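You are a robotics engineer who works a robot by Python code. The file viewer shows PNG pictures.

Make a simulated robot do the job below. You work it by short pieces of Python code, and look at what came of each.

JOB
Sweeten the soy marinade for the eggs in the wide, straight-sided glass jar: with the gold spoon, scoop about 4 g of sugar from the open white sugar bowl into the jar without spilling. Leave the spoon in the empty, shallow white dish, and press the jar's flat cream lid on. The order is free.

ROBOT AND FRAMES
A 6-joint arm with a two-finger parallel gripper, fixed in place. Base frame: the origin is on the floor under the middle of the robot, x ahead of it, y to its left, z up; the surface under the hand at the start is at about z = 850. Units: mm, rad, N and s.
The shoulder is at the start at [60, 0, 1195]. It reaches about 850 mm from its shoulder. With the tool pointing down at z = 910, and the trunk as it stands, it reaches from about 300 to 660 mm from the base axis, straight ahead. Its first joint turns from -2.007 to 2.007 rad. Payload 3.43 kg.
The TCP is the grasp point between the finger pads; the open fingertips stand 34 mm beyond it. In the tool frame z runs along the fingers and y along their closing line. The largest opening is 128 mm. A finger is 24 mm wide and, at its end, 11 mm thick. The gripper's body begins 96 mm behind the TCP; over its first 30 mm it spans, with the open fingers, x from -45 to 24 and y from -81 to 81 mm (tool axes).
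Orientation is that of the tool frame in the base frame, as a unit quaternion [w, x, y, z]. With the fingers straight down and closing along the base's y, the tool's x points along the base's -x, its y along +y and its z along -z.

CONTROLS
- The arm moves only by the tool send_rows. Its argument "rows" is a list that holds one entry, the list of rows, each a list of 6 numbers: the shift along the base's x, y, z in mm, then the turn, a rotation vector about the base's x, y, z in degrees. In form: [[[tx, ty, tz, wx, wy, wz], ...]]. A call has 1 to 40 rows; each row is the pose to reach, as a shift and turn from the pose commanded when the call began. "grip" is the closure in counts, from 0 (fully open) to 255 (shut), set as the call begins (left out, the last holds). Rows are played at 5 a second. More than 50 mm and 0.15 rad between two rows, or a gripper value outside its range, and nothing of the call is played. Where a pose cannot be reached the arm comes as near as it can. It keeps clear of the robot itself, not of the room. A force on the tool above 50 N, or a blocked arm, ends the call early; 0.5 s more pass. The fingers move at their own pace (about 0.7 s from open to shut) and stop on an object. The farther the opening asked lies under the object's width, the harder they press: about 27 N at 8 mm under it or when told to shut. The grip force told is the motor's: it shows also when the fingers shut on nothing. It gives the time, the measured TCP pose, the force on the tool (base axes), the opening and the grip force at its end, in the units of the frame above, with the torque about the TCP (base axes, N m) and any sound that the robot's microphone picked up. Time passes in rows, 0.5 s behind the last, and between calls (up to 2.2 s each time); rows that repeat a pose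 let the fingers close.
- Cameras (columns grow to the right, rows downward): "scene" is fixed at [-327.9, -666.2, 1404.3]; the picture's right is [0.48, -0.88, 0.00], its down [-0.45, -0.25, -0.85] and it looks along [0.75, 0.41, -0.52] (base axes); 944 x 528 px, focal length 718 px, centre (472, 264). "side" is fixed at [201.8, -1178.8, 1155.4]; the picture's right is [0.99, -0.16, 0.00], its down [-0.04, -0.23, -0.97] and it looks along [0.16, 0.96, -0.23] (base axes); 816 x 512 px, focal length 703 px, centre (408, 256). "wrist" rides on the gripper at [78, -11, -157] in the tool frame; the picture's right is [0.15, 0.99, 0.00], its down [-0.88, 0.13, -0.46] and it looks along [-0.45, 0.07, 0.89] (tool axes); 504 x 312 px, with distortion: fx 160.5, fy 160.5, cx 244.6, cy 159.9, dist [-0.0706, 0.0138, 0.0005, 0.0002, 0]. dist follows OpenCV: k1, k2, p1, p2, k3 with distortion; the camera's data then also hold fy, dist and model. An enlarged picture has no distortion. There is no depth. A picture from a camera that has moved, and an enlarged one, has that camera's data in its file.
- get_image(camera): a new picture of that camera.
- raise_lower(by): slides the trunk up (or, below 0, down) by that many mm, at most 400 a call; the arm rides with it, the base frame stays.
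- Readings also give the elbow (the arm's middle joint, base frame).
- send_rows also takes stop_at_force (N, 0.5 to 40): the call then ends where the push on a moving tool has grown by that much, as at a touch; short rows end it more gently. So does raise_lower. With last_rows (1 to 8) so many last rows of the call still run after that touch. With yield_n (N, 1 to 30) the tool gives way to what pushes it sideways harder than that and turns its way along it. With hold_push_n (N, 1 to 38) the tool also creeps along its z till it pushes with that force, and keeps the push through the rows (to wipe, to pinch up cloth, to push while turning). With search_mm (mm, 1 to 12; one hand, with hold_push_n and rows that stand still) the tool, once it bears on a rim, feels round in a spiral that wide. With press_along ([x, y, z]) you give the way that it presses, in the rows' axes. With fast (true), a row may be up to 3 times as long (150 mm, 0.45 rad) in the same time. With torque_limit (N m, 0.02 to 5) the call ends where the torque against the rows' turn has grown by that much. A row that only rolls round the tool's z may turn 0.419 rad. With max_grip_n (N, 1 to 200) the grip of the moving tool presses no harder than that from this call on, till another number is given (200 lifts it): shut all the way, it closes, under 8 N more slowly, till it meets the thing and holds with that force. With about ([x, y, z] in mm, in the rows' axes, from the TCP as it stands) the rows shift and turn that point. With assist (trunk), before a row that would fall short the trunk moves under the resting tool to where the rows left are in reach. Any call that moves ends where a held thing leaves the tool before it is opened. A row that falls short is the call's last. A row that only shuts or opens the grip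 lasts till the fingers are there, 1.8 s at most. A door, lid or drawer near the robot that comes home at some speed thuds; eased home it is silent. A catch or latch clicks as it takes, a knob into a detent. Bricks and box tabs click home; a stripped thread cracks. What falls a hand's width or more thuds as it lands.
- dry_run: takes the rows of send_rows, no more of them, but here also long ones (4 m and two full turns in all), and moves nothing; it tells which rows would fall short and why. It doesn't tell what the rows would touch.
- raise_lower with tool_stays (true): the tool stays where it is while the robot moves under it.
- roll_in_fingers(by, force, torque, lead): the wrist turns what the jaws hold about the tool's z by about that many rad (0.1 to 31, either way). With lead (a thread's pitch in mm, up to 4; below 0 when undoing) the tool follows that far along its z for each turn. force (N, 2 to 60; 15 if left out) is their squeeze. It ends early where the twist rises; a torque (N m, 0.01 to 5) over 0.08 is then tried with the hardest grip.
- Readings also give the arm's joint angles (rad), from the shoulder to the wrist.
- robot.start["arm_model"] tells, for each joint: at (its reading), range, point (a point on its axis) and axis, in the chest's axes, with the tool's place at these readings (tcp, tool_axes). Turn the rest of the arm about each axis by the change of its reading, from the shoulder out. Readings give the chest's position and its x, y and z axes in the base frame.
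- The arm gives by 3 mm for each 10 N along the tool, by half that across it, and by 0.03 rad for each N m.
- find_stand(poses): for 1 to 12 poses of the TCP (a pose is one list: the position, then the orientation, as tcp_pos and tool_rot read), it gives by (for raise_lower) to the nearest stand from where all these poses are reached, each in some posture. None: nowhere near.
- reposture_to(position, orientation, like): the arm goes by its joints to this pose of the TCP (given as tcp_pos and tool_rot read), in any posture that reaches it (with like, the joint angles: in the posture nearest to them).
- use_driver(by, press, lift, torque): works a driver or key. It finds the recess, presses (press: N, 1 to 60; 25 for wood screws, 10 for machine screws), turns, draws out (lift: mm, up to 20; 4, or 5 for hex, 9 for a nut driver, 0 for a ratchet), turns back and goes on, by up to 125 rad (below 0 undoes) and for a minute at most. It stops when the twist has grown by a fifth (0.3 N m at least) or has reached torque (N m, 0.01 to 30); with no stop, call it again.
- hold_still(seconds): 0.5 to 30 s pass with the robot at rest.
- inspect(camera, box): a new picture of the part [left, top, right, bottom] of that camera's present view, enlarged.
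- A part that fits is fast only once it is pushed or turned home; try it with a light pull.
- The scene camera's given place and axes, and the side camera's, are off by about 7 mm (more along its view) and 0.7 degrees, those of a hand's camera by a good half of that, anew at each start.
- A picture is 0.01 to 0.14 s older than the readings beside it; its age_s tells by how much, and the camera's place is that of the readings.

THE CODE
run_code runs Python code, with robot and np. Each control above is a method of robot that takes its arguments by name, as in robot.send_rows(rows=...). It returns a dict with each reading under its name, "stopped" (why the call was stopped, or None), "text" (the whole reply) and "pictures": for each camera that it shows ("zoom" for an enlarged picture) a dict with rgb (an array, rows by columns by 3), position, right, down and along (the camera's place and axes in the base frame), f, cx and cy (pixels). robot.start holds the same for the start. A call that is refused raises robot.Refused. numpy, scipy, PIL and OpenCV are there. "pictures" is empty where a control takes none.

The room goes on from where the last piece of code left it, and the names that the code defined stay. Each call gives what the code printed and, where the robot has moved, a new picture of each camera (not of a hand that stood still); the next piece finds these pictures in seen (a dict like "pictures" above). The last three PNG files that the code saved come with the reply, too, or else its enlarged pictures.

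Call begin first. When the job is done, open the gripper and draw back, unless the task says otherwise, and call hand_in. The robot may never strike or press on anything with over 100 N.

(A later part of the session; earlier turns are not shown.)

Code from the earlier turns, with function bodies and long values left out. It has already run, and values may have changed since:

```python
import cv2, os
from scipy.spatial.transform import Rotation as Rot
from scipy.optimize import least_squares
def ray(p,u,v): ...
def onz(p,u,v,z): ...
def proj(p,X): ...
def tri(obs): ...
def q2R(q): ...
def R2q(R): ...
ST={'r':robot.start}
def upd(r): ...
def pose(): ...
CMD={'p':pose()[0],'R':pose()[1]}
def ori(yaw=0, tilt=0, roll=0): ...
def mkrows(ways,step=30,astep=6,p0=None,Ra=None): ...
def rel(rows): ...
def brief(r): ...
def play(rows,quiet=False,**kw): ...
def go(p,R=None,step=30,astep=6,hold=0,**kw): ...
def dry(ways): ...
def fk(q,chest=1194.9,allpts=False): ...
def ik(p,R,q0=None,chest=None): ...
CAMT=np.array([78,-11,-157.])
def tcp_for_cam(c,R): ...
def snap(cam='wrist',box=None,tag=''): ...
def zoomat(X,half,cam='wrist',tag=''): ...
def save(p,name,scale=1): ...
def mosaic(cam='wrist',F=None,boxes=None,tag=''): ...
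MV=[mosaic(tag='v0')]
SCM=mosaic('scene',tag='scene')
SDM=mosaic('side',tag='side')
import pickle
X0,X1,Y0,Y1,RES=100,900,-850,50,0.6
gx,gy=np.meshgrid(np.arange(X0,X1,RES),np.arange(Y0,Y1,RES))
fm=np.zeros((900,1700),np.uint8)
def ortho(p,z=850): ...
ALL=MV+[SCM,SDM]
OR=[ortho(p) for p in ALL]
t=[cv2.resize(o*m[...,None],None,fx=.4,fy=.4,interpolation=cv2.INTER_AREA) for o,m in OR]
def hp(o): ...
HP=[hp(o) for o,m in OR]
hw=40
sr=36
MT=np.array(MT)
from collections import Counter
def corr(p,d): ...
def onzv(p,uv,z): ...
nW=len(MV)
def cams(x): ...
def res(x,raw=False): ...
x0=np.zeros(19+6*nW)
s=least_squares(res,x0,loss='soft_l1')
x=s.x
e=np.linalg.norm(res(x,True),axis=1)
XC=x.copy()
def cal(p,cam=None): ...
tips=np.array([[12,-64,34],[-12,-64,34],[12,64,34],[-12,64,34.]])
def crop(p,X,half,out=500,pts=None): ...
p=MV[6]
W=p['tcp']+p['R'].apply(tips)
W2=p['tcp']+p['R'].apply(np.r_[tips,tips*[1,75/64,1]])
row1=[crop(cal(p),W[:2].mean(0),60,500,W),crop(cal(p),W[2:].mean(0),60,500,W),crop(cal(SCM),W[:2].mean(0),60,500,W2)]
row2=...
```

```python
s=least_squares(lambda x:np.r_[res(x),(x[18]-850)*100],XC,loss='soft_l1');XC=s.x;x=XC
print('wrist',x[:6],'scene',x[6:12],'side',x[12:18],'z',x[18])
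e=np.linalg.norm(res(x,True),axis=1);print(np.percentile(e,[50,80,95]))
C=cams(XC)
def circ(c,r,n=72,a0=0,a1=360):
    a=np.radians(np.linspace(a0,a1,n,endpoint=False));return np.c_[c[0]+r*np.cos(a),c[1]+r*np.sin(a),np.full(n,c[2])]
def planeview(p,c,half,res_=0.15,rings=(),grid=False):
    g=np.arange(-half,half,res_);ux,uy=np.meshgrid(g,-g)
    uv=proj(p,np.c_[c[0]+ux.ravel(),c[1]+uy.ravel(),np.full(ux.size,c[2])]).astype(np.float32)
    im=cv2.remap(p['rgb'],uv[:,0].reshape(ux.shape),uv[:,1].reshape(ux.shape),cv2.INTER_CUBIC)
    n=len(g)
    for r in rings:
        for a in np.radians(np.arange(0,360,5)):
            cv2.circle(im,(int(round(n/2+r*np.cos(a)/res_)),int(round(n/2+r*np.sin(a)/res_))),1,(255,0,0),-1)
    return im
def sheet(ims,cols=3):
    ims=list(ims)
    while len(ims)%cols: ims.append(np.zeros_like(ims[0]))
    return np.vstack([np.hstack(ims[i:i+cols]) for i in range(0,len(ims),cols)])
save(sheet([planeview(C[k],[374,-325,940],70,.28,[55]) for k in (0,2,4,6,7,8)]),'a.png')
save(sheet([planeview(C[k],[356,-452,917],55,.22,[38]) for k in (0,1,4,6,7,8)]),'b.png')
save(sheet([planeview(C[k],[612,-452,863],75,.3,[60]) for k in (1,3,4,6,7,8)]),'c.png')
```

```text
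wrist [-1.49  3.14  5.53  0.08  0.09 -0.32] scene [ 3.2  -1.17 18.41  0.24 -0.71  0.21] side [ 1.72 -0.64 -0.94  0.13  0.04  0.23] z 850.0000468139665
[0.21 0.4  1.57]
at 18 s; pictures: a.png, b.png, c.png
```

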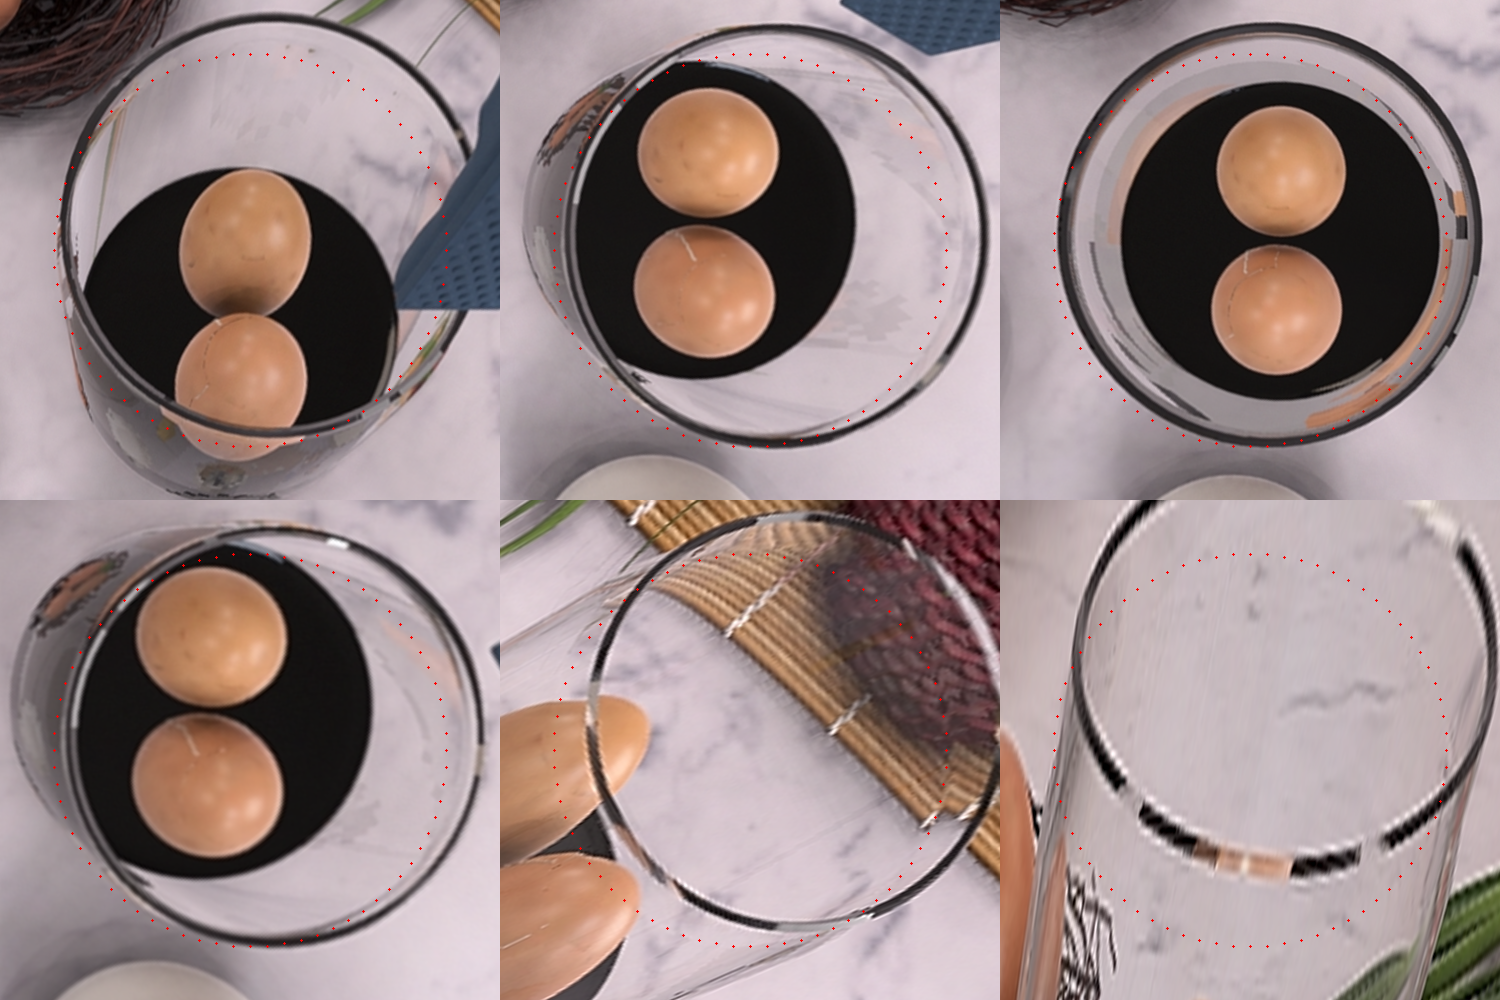

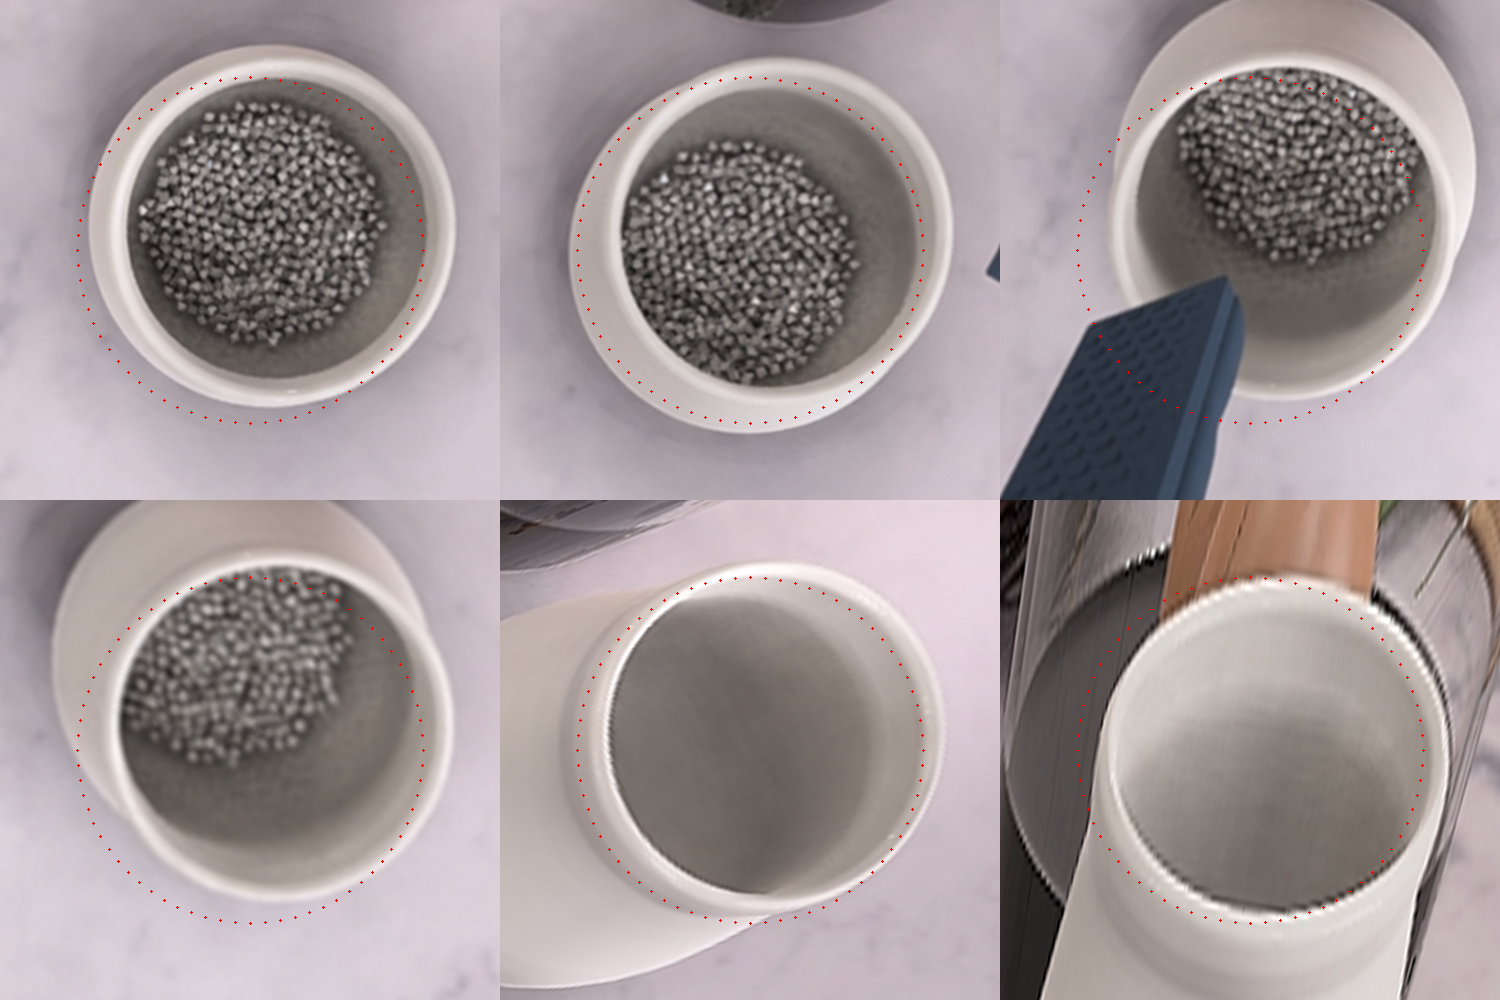

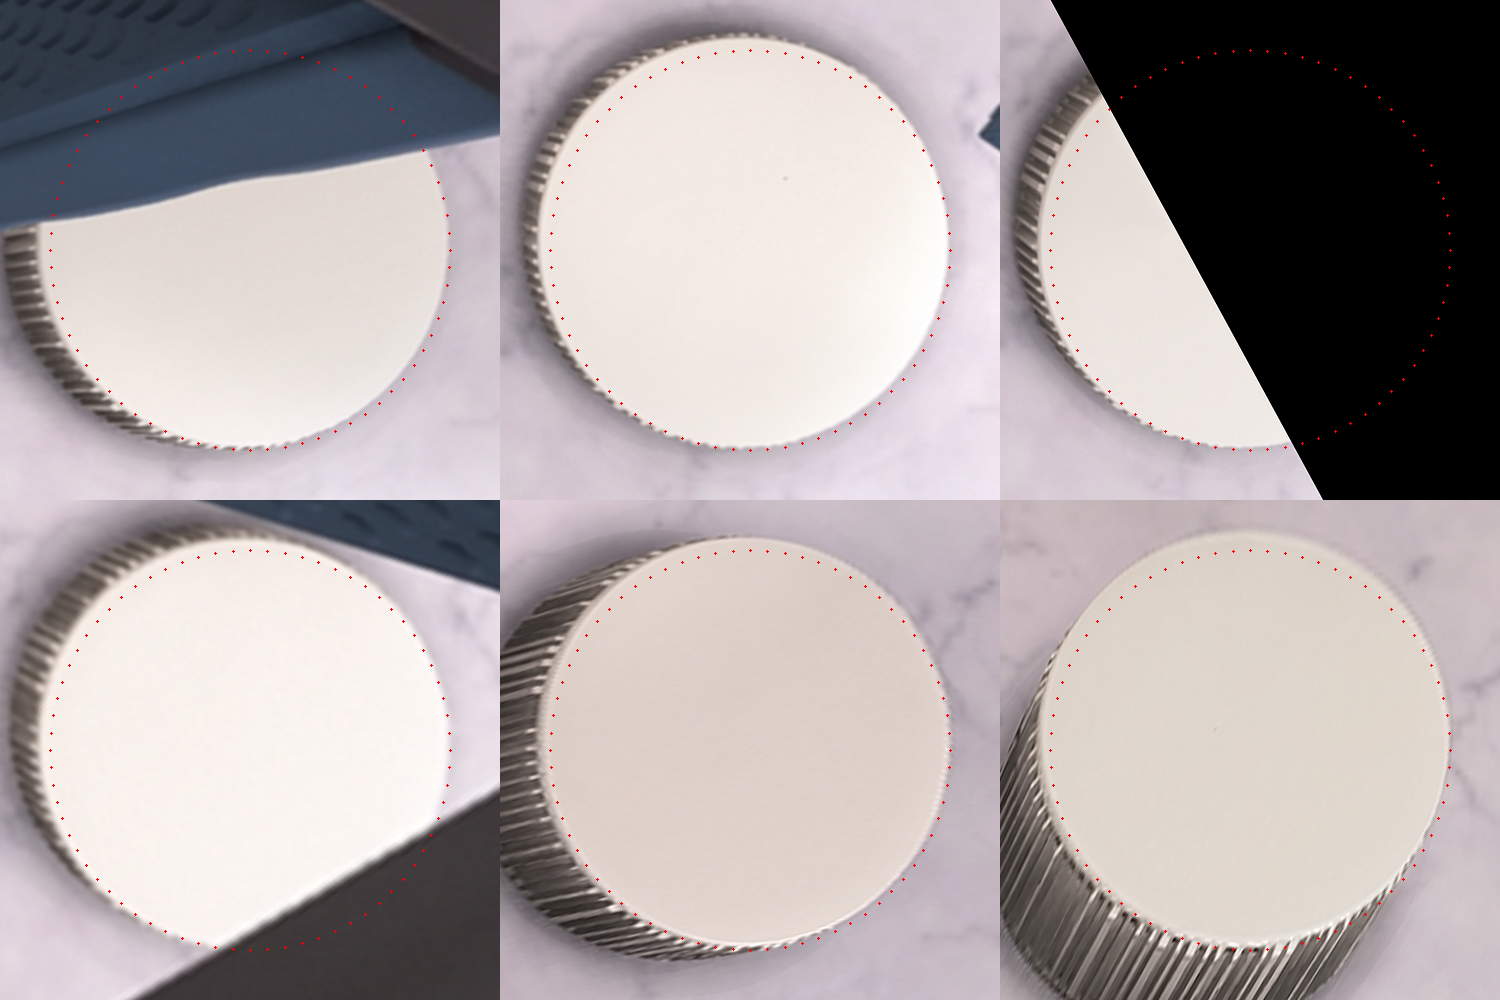

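```python
def g(im): 
    a=cv2.cvtColor(im,cv2.COLOR_RGB2GRAY).astype(np.float32);return cv2.GaussianBlur(a,(0,0),1.5)-cv2.GaussianBlur(a,(0,0),10)
for cx,cy in((362,-448),(368,-460),(355,-458),(375,-448),(362,-435)):
    sc_=[]
    zs=np.arange(855,895,.5)
    for z in zs:
        a,b,c_=[g(planeview(C[k],[cx,cy,z],8,.2)) for k in (0,1,4)]
        sc_.append((np.corrcoef(a.ravel(),b.ravel())[0,1],np.corrcoef(a.ravel(),c_.ravel())[0,1]))
    sc_=np.array(sc_);print(cx,cy,zs[sc_.argmax(0)],sc_.max(0))
def vplane(p,c,half_w,z0,z1,res_=0.15,dirv=None):
    d=np.array(c[:2])-p['position'][:2];d/=np.linalg.norm(d);t=np.array([d[1],-d[0]]) if dirv is None else np.array(dirv)
    u,z=np.meshgrid(np.arange(-half_w,half_w,res_),np.arange(z1,z0,-res_))
    uv=proj(p,np.c_[c[0]+t[0]*u.ravel(),c[1]+t[1]*u.ravel(),z.ravel()]).astype(np.float32)
    im=cv2.remap(p['rgb'],uv[:,0].reshape(u.shape),uv[:,1].reshape(u.shape),cv2.INTER_CUBIC)
    for zz in np.arange(np.ceil(z0/10)*10,z1,10):
        for uu in np.arange(-np.floor(half_w/10)*10,half_w,10):
            cv2.circle(im,(int(round((uu+half_w)/res_)),int(round((z1-zz)/res_))),2 if zz!=850 and uu!=0 else 3,(255,0,0),-1)
    return im
Z=cal(zoomat([362,-448,890],75,'side'))
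save(vplane(Z,[362,-448],70,835,960,.14),'a.png')
Z2=cal(zoomat([220,-355,860],65,'side'))
save(np.vstack([vplane(Z2,[222,-351],75,830,895,.1),sheet([planeview(C[k],[222,-351,870],60,.24,[48]) for k in (2,4,7)])]),'b.png')
save(np.hstack([planeview(C[k],[200,-575,858],115,.23)[:,300:700] for k in (5,2,7,8)]),'c.png')
```

```text
362 -448 [865.5 866. ] [0.87 0.74]
368 -460 [865.  866.5] [0.85 0.71]
355 -458 [865.5 866. ] [0.88 0.67]
375 -448 [864.5 866. ] [0.87 0.76]
362 -435 [865. 866.] [0.89 0.65]
at 18 s; pictures: a.png, b.png, c.png
```

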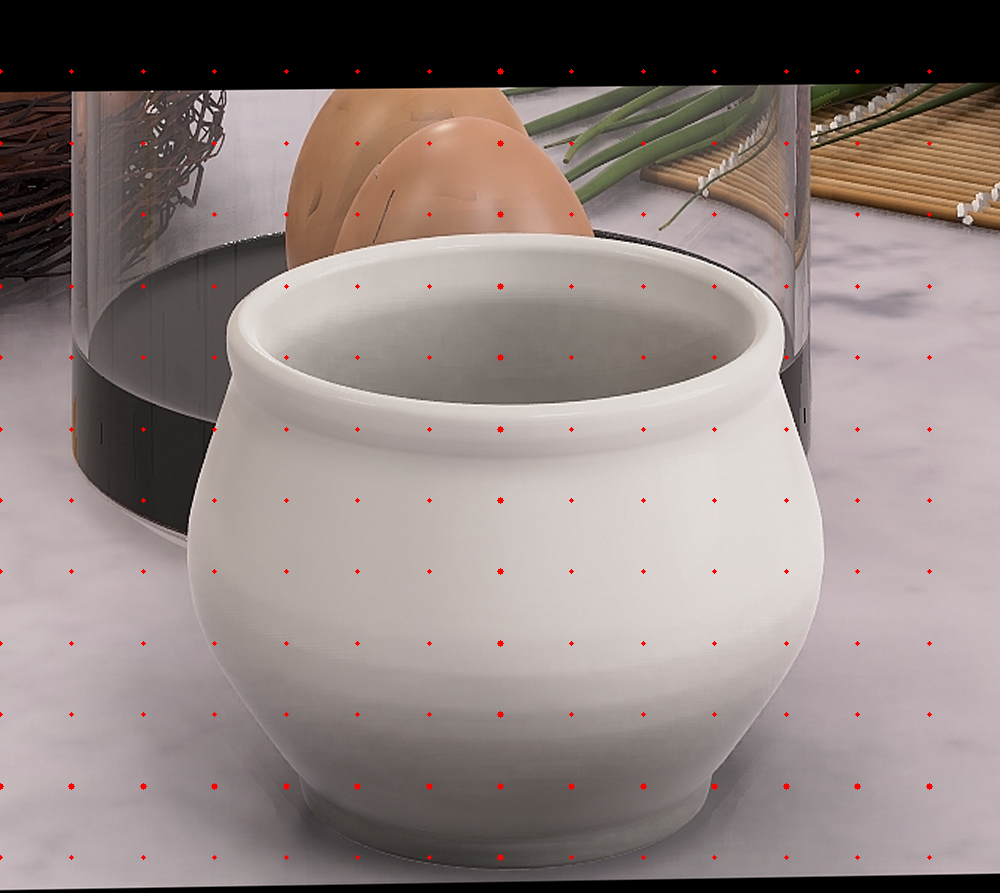

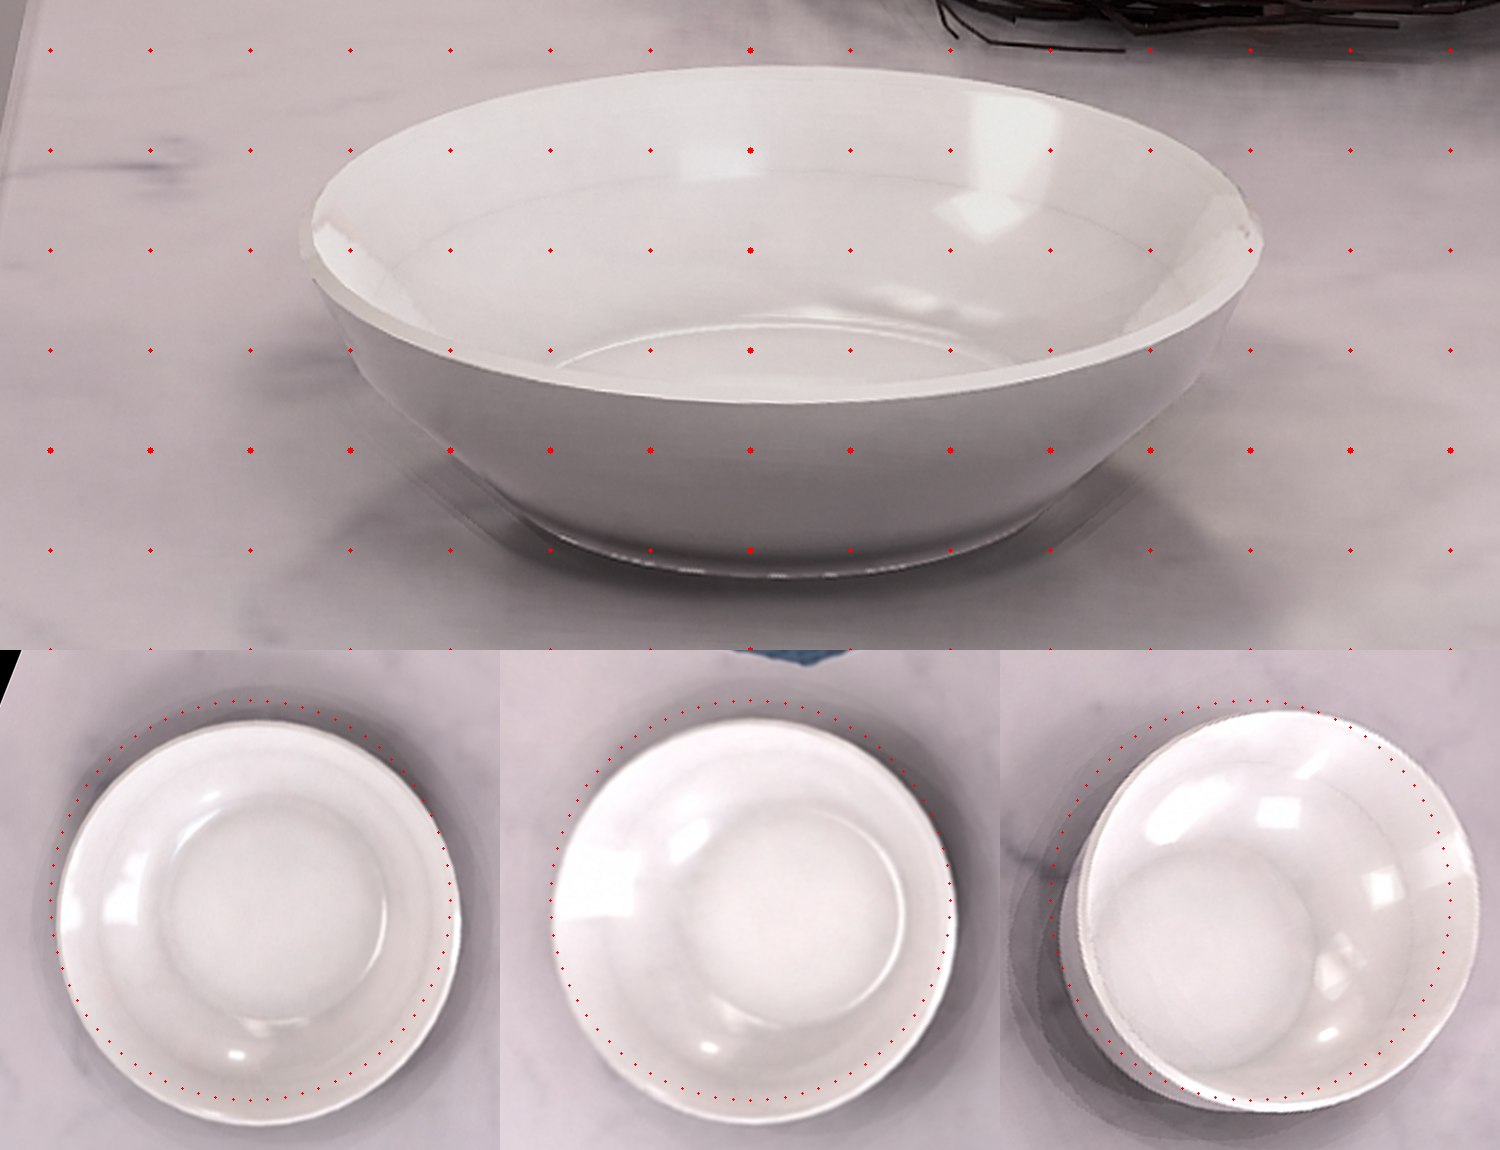

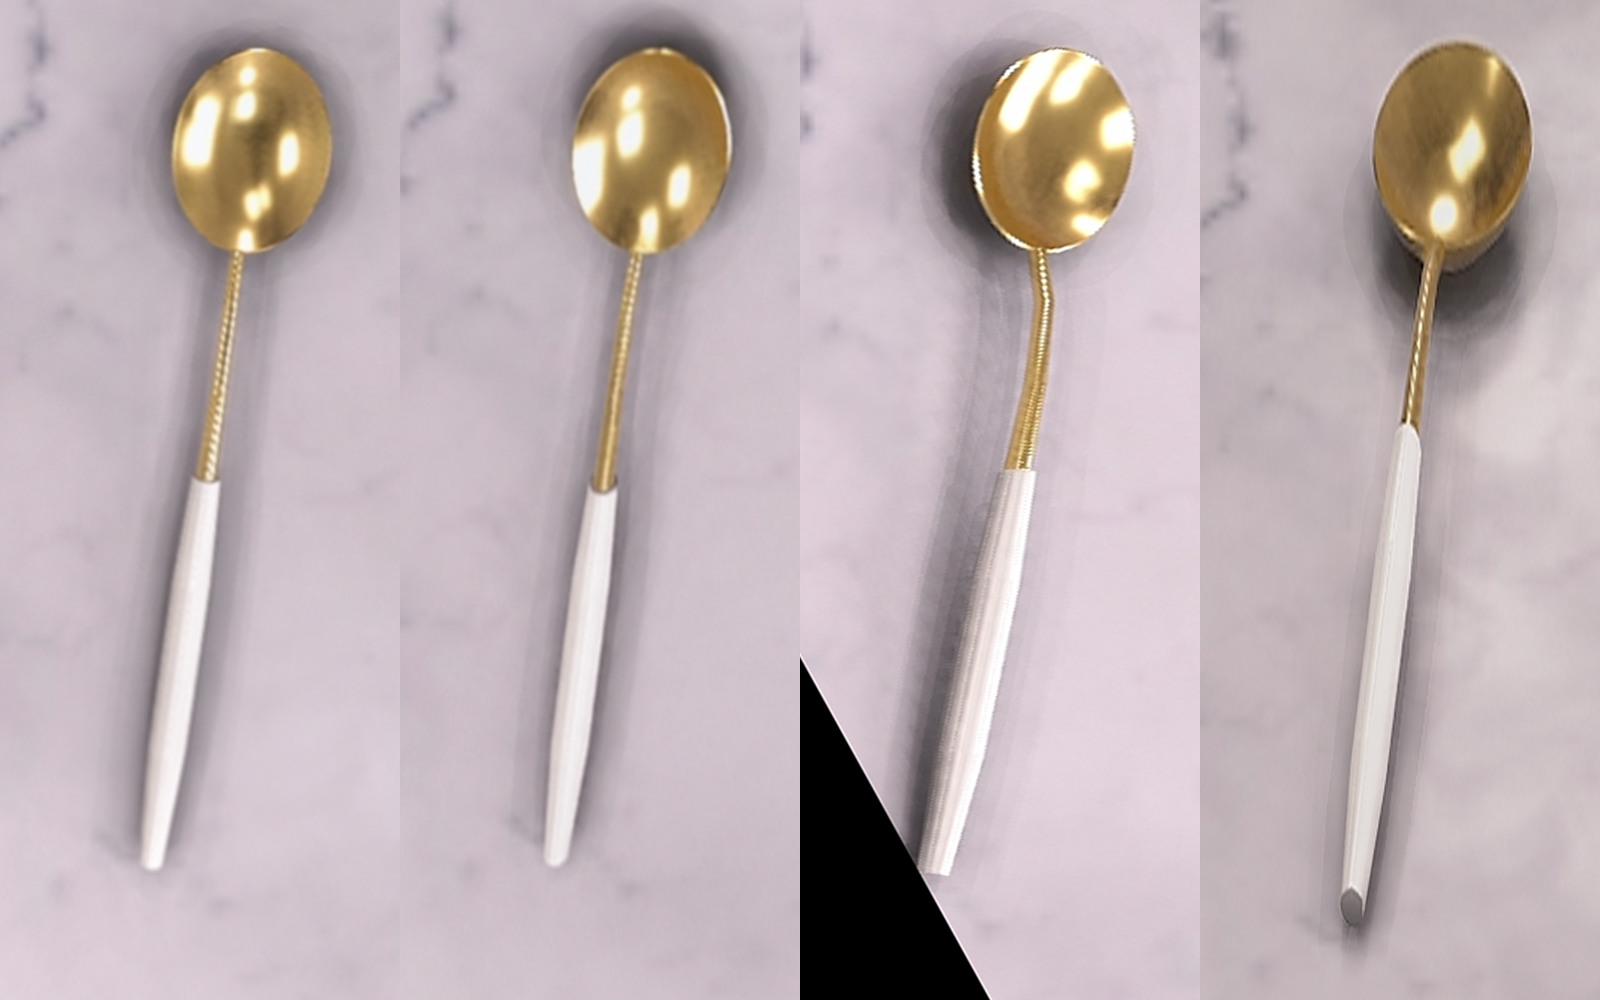

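```python
def exact(p,R,n=2,tol=0.35,**kw):
    # correct the commanded pose until the measured one is at (p,R)
    for i in range(n):
        pm,Rm=pose();e=np.array(p)-pm;er=R*Rm.inv()
        if np.linalg.norm(e)<tol and np.degrees(er.magnitude())<0.15: break
        go(CMD['p']+e,er*CMD['R'],hold=3,quiet=True,**kw)
    brief(ST['r']);print('   off target',pose()[0]-p,np.degrees((pose()[1]*R.inv()).as_rotvec()))
TIP0=np.array([214,-470.8,858.3]);HD=82.45;hv=np.array([np.cos(np.radians(HD)),np.sin(np.radians(HD)),0])
GT=9
Rg=ori(HD-180,GT);Hp=TIP0-130*hv;Hp[2]=857.5
Pg=Hp-28*Rg.apply([0,0,1]);print(Pg,ik(Pg,Rg),ik(Pg+[0,0,60],Rg))
tipT=Rg.inv().apply(TIP0-Pg);print('tip in tool',tipT)
q=None
for tip,pitch in [([340,-448,960],0),([370,-448,930],60),([375,-448,857],65),([335,-448,857],45),([322,-448,882],24),([335,-448,920],5),([347,-321,965],0),([347,-321,925],45),([347,-321,925],75)]:
    R=ori(0,GT+pitch);P=np.array(tip)-R.apply(tipT);q,e=ik(P,R,q);print(tip,pitch,P,q,round(e,2),'cam',P+R.apply(CAMT))
dry([(Pg+[0,0,100],Rg),(Pg+[0,0,40],Rg),(Pg,Rg)])
go(Pg+[0,0,130],Rg,grip=170)
go(Pg+[0,0,35],Rg,hold=2);exact(Pg+[0,0,35],Rg)
Wv=cal(mosaic(boxes=[[x,y,x+110,y+68] for y in (0,50,100,150) for x in (195,)],F=700));
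save(np.hstack([planeview(Wv,[200,-575,858],115,.23)[:,300:700],Wv['rgb'][:,600:1200][np.minimum(np.arange(1000),899)]]),'a.png')
```

```text
[ 197.49 -595.33  885.16] (array([ 1.32,  1.27,  0.  ,  0.82, -0.07,  0.9 ,  0.42]), np.float64(6.122639682986793e-12)) (array([ 1.32,  1.15,  0.  ,  0.86, -0.07,  0.99,  0.42]), np.float64(3.512434049958964e-13))
tip in tool [128.27   0.     6.87]
[340, -448, 960] 0 [ 465.62 -448.    986.86] [ 0.89  1.11  0.    0.8   0.13  1.14 -0.94] 0.0 cam [ 364.02 -459.   1129.72]
[370, -448, 930] 60 [ 409.55 -448.   1052.22] [ 1.32  0.88  0.    1.61  1.54  1.13 -2.44] 0.0 cam [ 235.03 -459.   1035.66]
[375, -448, 857] 65 [ 403.75 -448.    982.2 ] [ 1.35  1.11  0.    1.52  1.63  1.22 -2.61] 0.0 cam [ 231.33 -459.    950.5 ]
[335, -448, 857] 45 [ 404.84 -448.    964.82] [ 1.26  0.97  0.    1.55  1.39  0.9  -2.36] 0.0 cam [ 231.97 -459.    994.  ]
[322, -448, 882] 24 [ 425.84 -448.    957.63] [ 1.1   0.93  0.    1.4   0.83  0.71 -1.72] 0.0 cam [ 274.91 -459.   1046.82]
[335, -448, 920] 5 [ 457.8 -448.   957.7] [ 0.93  1.07  0.    1.    0.24  0.95 -1.05] 0.0 cam [ 344.14 -459.   1091.17]
[347, -321, 965] 0 [ 472.62 -321.    991.86] [ 0.71  0.75  0.    1.46  0.14  0.82 -0.8 ] 0.0 cam [ 371.02 -332.   1134.72]
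[347, -321, 925] 45 [ 416.84 -321.   1032.82] [ 1.12  0.56  0.    2.11  1.63  0.82 -2.54] 0.0 cam [ 243.97 -332.   1062.  ]
[347, -321, 925] 75 [ 353.57 -321.   1053.29] [ 1.43  0.83  0.    2.16  1.69  1.45 -2.99] 0.0 cam [ 189.28 -332.    992.13]
every row is in reach
t 20.9 tcp [195.6, -594.4, 1013.7] rot [0.05, 0.751, 0.656, -0.056] F [-0.3, 0.2, -0.6] T [0.01, -0.01, -0.01] gap 42.4 gf 0.1 J [1.323, 1.04, 0.0, 0.833, -0.061, 1.126, 0.405] chest 1199.9 stopped None
   ["joints allow a turn about the tool's z of: [2.618, -3.316]"]
   err [-1.89  0.93 -1.46] [ 0.37 -0.14 -0.17]
t 22.3 tcp [195.1, -592.6, 919.7] rot [0.051, 0.751, 0.656, -0.057] F [0.3, -0.4, 0.2] T [-0.02, -0.01, 0.01] gap 42.4 gf 0.0 J [1.321, 1.185, 0.0, 0.874, -0.068, 0.941, 0.419] chest 1200.5 stopped None
   ['mean force: [-0.1, -0.05, -0.22]', "joints allow a turn about the tool's z of: [2.443, -3.316]"]
   err [-2.39  2.73 -0.46] [ 0.21 -0.13 -0.17]
t 24.0 tcp [197.7, -595.5, 919.0] rot [0.051, 0.751, 0.656, -0.058] F [0.9, 0.0, 0.4] T [-0.01, 0.03, 0.01] gap 42.4 gf 0.0 J [1.319, 1.194, 0.0, 0.853, -0.068, 0.951, 0.421] chest 1200.5 stopped None
   ['mean force: [-0.22, 0.14, -0.1]', "joints allow a turn about the tool's z of: [2.443, -3.316]"]
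   off target [ 0.21 -0.17 -1.16] [ 0.14 -0.05 -0.17]
at 24 s; pictures: scene, wrist, side, a.png
```

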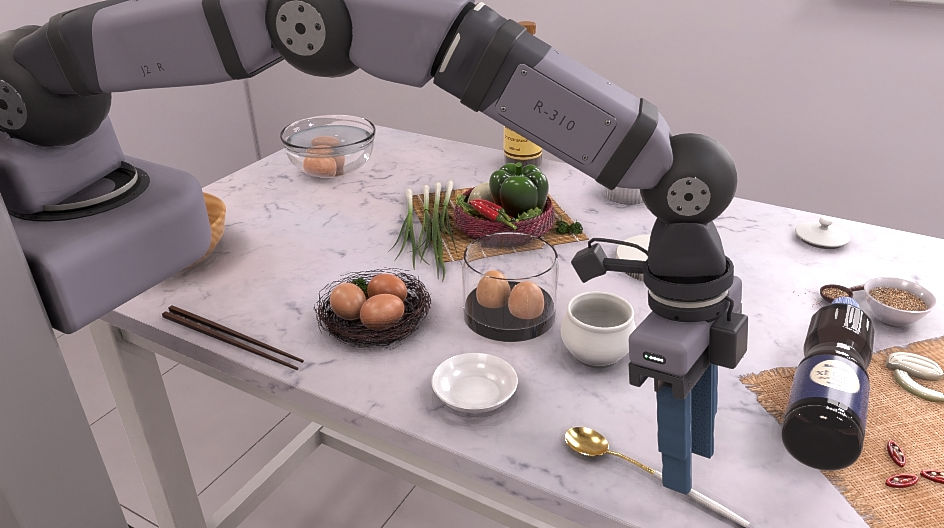

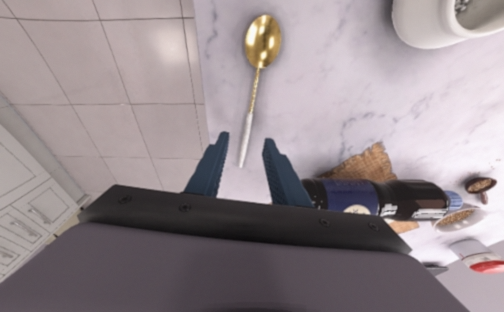

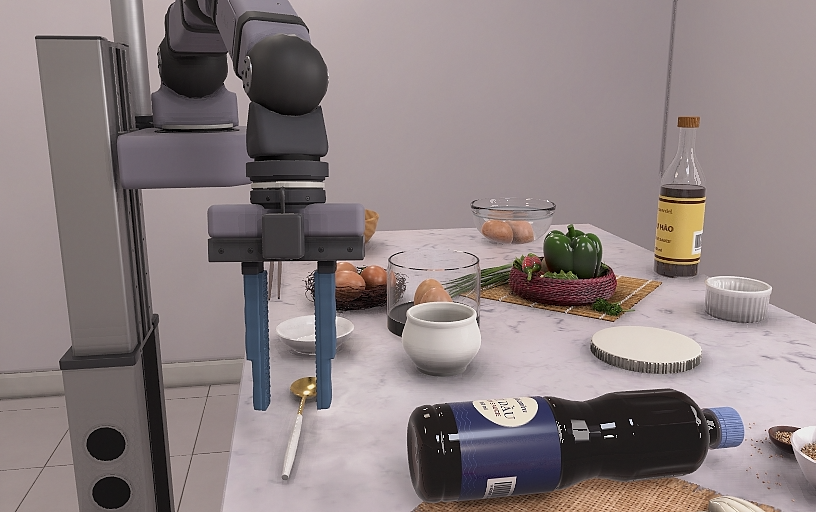

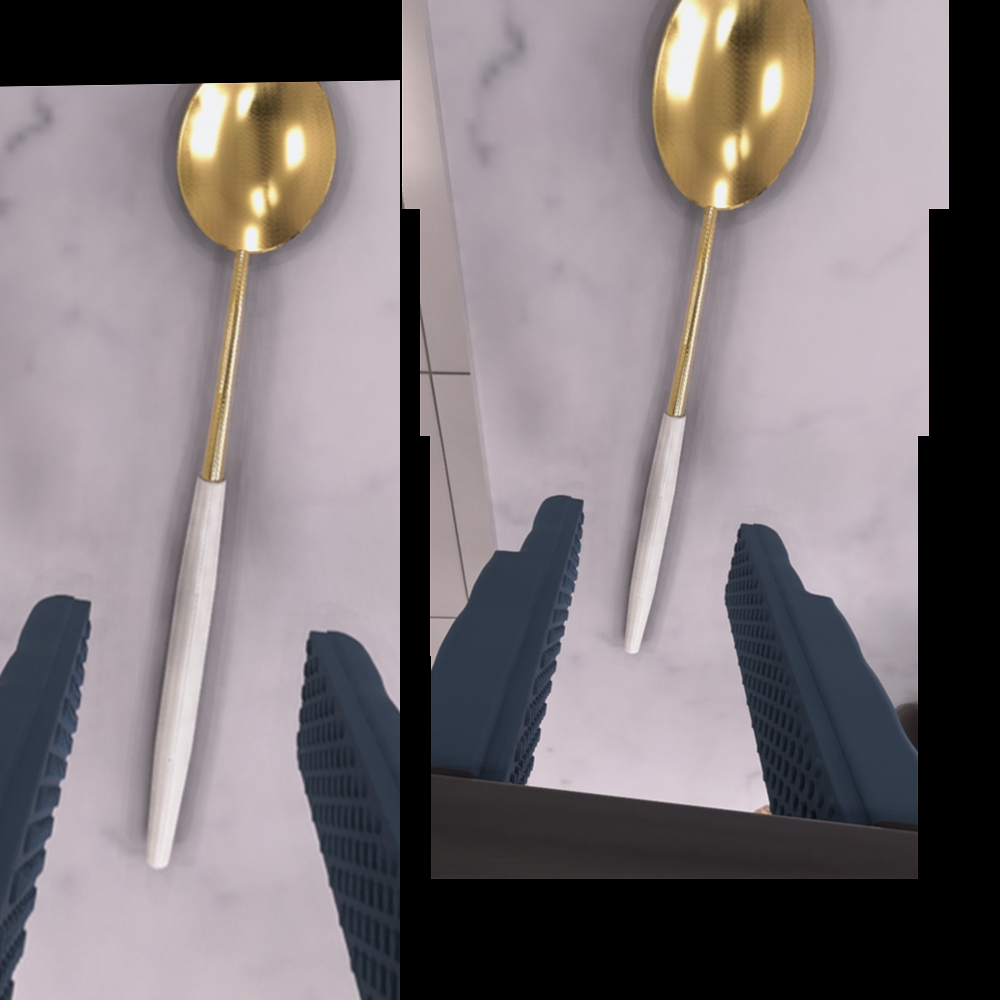

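```python
Pg=Pg+[1.0,0,0]
off=CMD['p']-pose()[0];print(off)
go(Pg+[0,0,8]+off*[1,1,0],None,step=10,hold=2)
r=go(CMD['p']+[0,0,-12],None,step=0.8,stop_at_force=3)
print(pose()[0],Pg)
```

```text
[ 1.08 -1.09  1.17]
t 25.2 tcp [198.7, -594.6, 893.6] rot [0.051, 0.751, 0.656, -0.058] F [0.0, 0.2, -0.1] T [-0.02, 0.0, -0.02] gap 42.4 gf 0.0 J [1.319, 1.251, 0.0, 0.831, -0.07, 0.916, 0.424] chest 1200.5 stopped None
   ['mean force: [0.35, -0.09, 0.11]', "joints allow a turn about the tool's z of: [2.443, -3.316]"]
   err [-0.88  1.82  0.44] [0.19 0.16 0.11]
t 28.4 tcp [200.3, -595.1, 885.6] rot [0.051, 0.751, 0.656, -0.058] F [0.4, -0.3, -0.4] T [0.01, -0.01, -0.03] gap 42.4 gf 0.0 J [1.318, 1.272, 0.0, 0.817, -0.072, 0.909, 0.428] chest 1200.4 stopped stopped in row 13: the force on the tool changed by as much as was asked; the commanded pose now lies on the row's line, as far along as the tool got
   ["joints allow a turn about the tool's z of: [2.443, -3.316]", "stopped in row 13: the force on the tool changed by as much as was asked; the commanded pose now lies on the row's line, as far along as the tool got"]
[ 200.3 -595.1  885.6] [ 198.49 -595.33  885.16]
at 28 s; pictures: scene, wrist, side
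```

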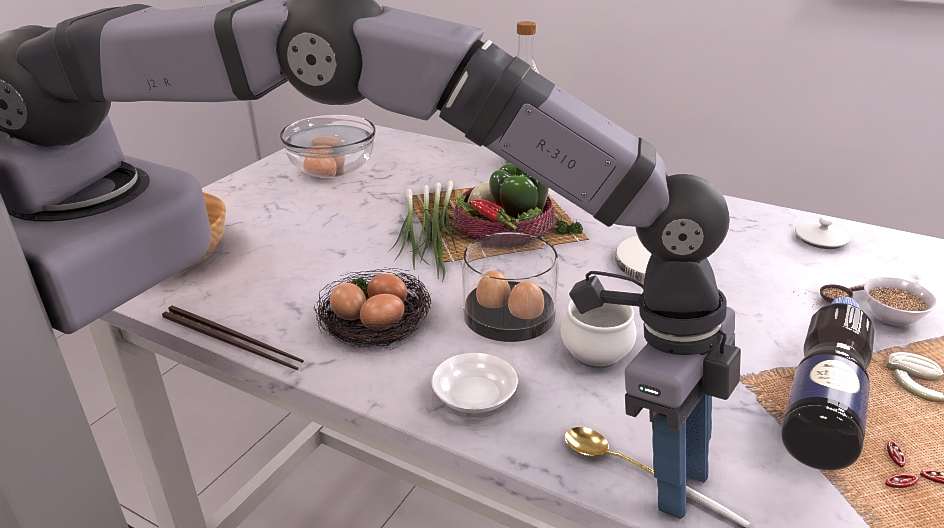

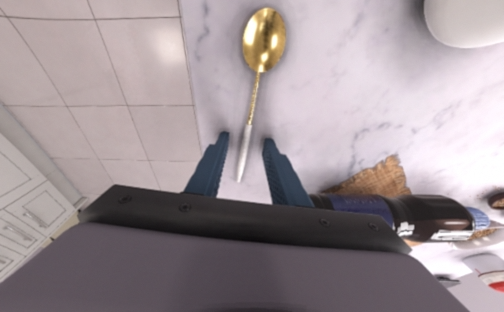

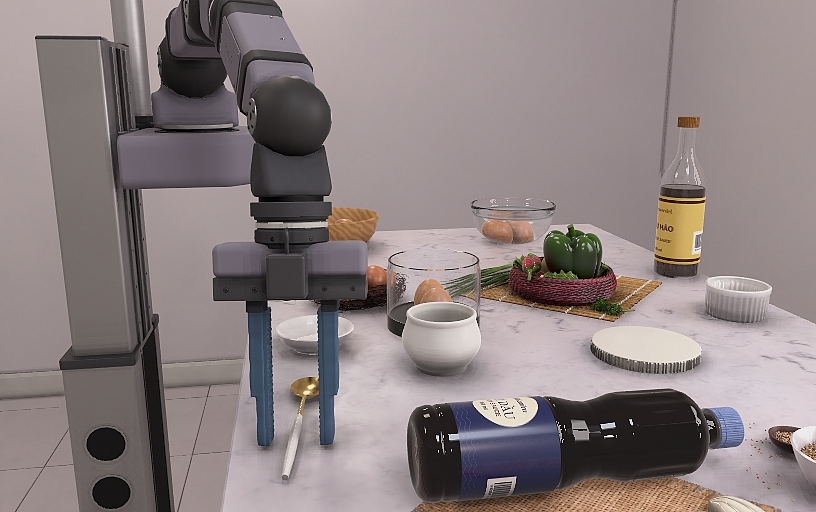

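```python
Wz=cal(snap('wrist',[195,100,300,190]));Sz=cal(zoomat([198,-598,860],55,'side'))
p,R=pose()
ax=p+R.apply([[x_,0,28-x_*np.tan(np.radians(GT))] for x_ in range(-50,60,10)])
save(np.hstack([crop(Wz,ax[5],130,700,ax),crop(Sz,ax[5],260,700,ax)]),'a.png')
```

```text
at 28 s; pictures: a.png
```

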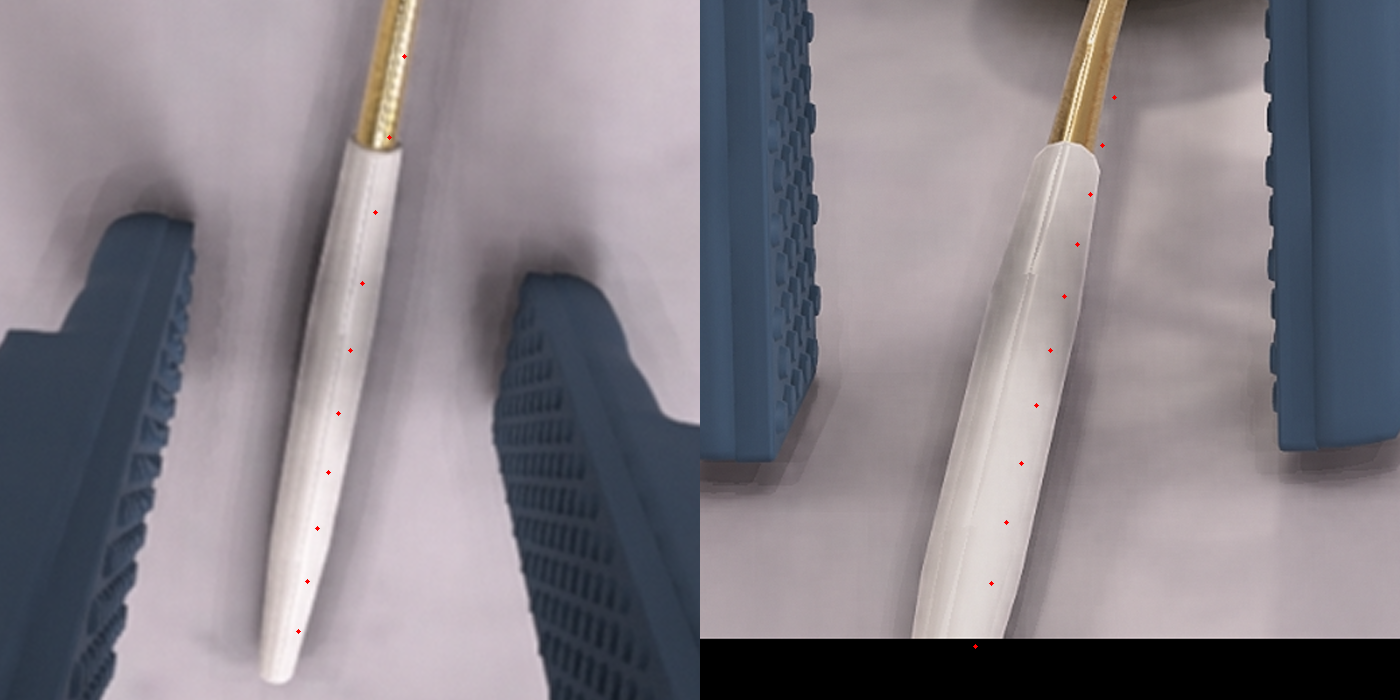

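```python
go(CMD['p']+[-2.3,0,0.9],None,hold=3,grip=222)
print(pose()[0])
go(CMD['p'],None,hold=5,grip=255)
Wg0=cal(snap('wrist',[190,0,330,130]))
go(CMD['p']+[0,0,40],None,step=8,hold=2)
Wg1=cal(snap('wrist',[190,0,330,130]))
save(np.hstack([Wg0['rgb'],Wg1['rgb']]),'a.png',1.6)
```

```text
t 29.2 tcp [195.9, -594.3, 885.8] rot [0.051, 0.751, 0.656, -0.058] F [0.2, -0.1, -0.3] T [-0.03, 0.03, 0.03] gap 16.6 gf 0.1 J [1.323, 1.264, 0.0, 0.831, -0.07, 0.902, 0.422] chest 1200.5 stopped None
   ['mean force: [-0.05, 0.45, 0.33]', "joints allow a turn about the tool's z of: [2.443, -3.316]"]
   err [-2.1  0.8 -0.7] [ 0. -0.  0.]
[ 195.9 -594.3  885.8]
t 30.8 tcp [196.0, -594.3, 885.7] rot [0.05, 0.751, 0.656, -0.057] F [0.7, -0.2, -0.2] T [-0.01, 0.0, -0.01] gap 5.6 gf 27.0 J [1.323, 1.264, 0.0, 0.831, -0.07, 0.902, 0.422] chest 1200.5 stopped None
   ['mean force: [-0.03, -0.19, 0.0]', "joints allow a turn about the tool's z of: [2.443, -3.316]"]
   err [-2.   0.8 -0.8] [ 0.16 -0.01 -0.  ]
t 32.3 tcp [197.3, -594.9, 924.2] rot [0.051, 0.751, 0.656, -0.058] F [0.0, -0.1, -0.6] T [-0.03, -0.01, 0.0] gap 5.6 gf 26.5 J [1.321, 1.178, 0.0, 0.866, -0.068, 0.955, 0.419] chest 1200.5 stopped None
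   ['mean force: [-0.57, 0.11, -0.45]', "joints allow a turn about the tool's z of: [2.443, -3.316]"]
   err [-0.7  0.2 -2.3] [ 0. -0.  0.]
at 32 s; pictures: scene, wrist, side, a.png
```

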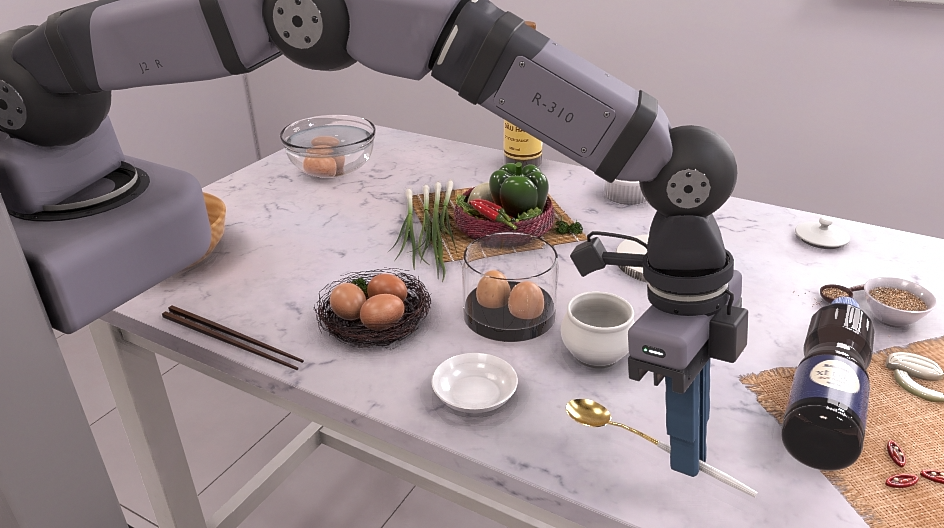

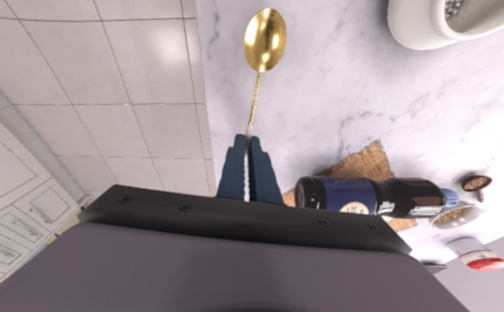

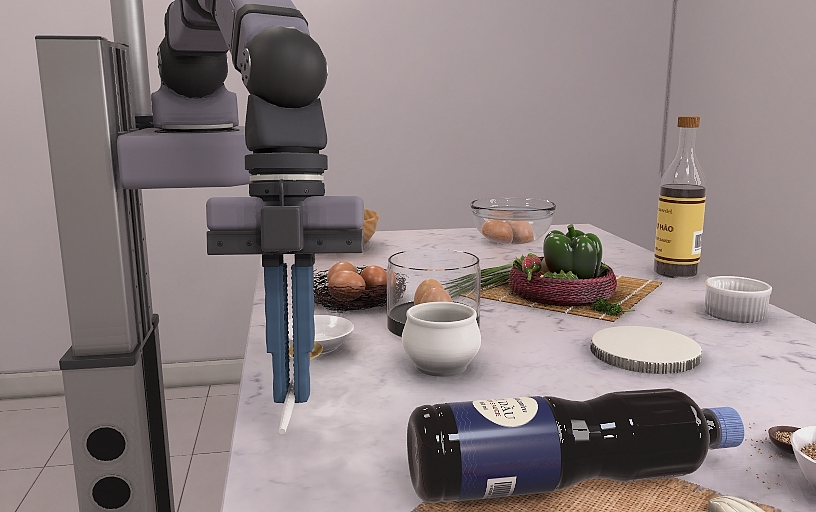

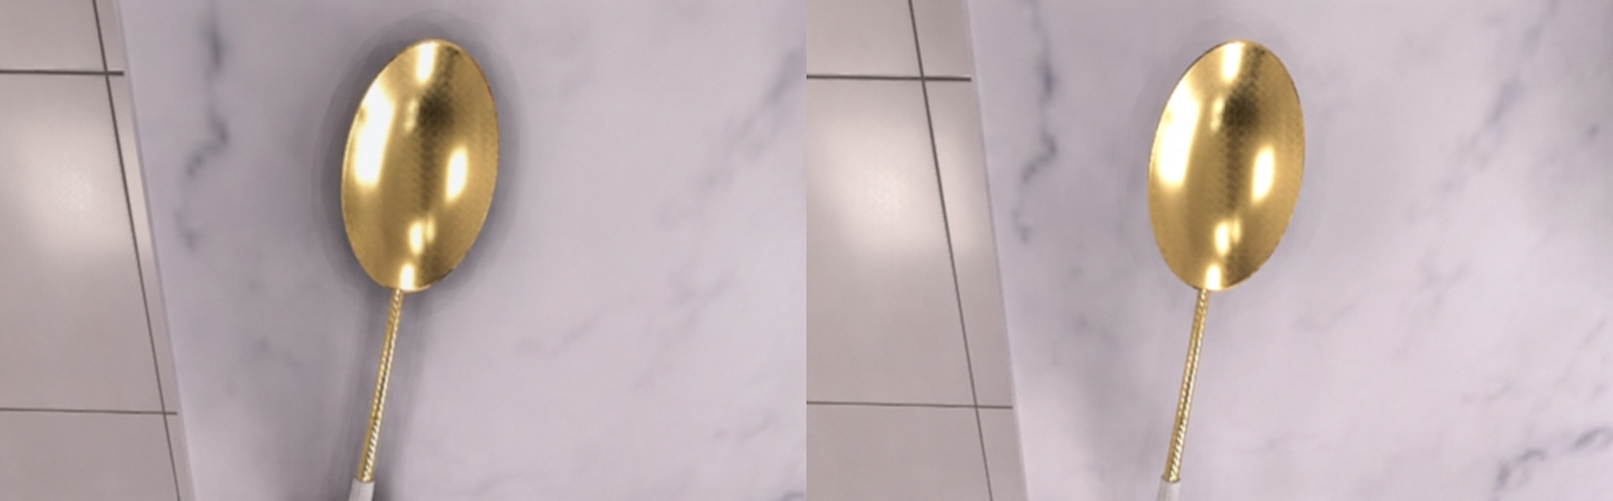

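```python
def spR(head,pitch,roll=0):
    h=np.array([np.cos(np.radians(head)),np.sin(np.radians(head)),0])
    s_=h*np.cos(np.radians(pitch))+np.array([0,0,-np.sin(np.radians(pitch))])
    return Rot.from_rotvec(s_*np.radians(roll))*ori(head-180,GT+pitch)
go([215,-540,1020],None,step=25)
R=spR(172,0);P=np.array([360,-400,1150.]);print(ik(P,R))
go(P,R,step=25,astep=6,hold=4)
p,R=pose()
SD=Rot.from_matrix(np.array([[np.cos(np.radians(GT)),0,-np.sin(np.radians(GT))],[0,-1,0],[-np.sin(np.radians(GT)),0,-np.cos(np.radians(GT))]]).T)  # spoon axes (s,l,n) in the tool frame
print(SD.as_matrix(),(R*SD).as_matrix())
def spview(pic,s0,s1,n0,n1,res_=0.1,plane='sn',lvl=0,gridstep=10,pr=None):
    p,R=pr or (pic['tcp'],pic['R'])
    u,v=np.meshgrid(np.arange(s1,s0,-res_),np.arange(n1,n0,-res_))
    L=np.c_[u.ravel(),np.full(u.size,lvl),v.ravel()] if plane=='sn' else np.c_[u.ravel(),-v.ravel(),np.full(u.size,lvl)]
    uv=proj(pic,p+(R*SD).apply(L)).astype(np.float32)
    im=cv2.remap(pic['rgb'],uv[:,0].reshape(u.shape),uv[:,1].reshape(u.shape),cv2.INTER_CUBIC)
    if gridstep:
      for a in np.arange(np.ceil(s0/gridstep)*gridstep,s1,gridstep):
        for b in np.arange(np.ceil(n0/gridstep)*gridstep,n1,gridstep):
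            cv2.circle(im,(int(round((s1-a)/res_)),int(round((n1-b)/res_))),1 if a%50 else 3,(255,0,0),-1)
    return im
A=cal(zoomat(p+(R*SD).apply([35,0,-28]),105,'side'));B=cal(zoomat(p+(R*SD).apply([90,0,-28]),66,'side'))
Wq=cal(snap('wrist',[215,0,310,80]))
save(spview(A,-80,140,-50,0,.14),'a.png');save(np.vstack([spview(B,60,140,-45,-10,.06,gridstep=5),spview(Wq,60,140,-25,25,.06,'sl',-27.5,5)]),'b.png')
```

```text
t 33.8 tcp [212.9, -540.1, 1020.3] rot [0.051, 0.751, 0.656, -0.058] F [0.5, 0.6, -1.0] T [-0.01, 0.0, 0.0] gap 5.6 gf 26.8 J [1.265, 0.82, 0.0, 1.232, -0.079, 0.951, 0.482] chest 1200.4 stopped None
   ["joints allow a turn about the tool's z of: [2.443, -3.491]"]
   err [-2.1 -0.1  0.3] [ 0. -0.  0.]
(array([ 0.99,  0.49,  0.  ,  1.35,  0.13,  1.2 , -0.89]), np.float64(3.079253762170355e-13))
t 37.6 tcp [358.5, -398.6, 1148.7] rot [0.081, 0.071, 0.994, -0.003] F [-0.3, -0.1, -0.1] T [-0.02, 0.0, 0.01] gap 5.6 gf 26.9 J [0.991, 0.489, 0.0, 1.354, 0.133, 1.197, -0.89] chest 1200.5 stopped None
   ['mean force: [0.04, 0.07, -0.07]', "joints allow a turn about the tool's z of: [3.84, -2.094]"]
   err [-1.5  1.4 -1.3] [ 0.27 -0.34 -0.15]
[[ 0.99  0.   -0.16]
 [ 0.   -1.   -0.  ]
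 [-0.16  0.   -0.99]] [[-0.99 -0.14 -0.01]
 [ 0.14 -0.99 -0.  ]
 [-0.01 -0.01  1.  ]]
at 38 s; pictures: scene, wrist, side, a.png, b.png
```

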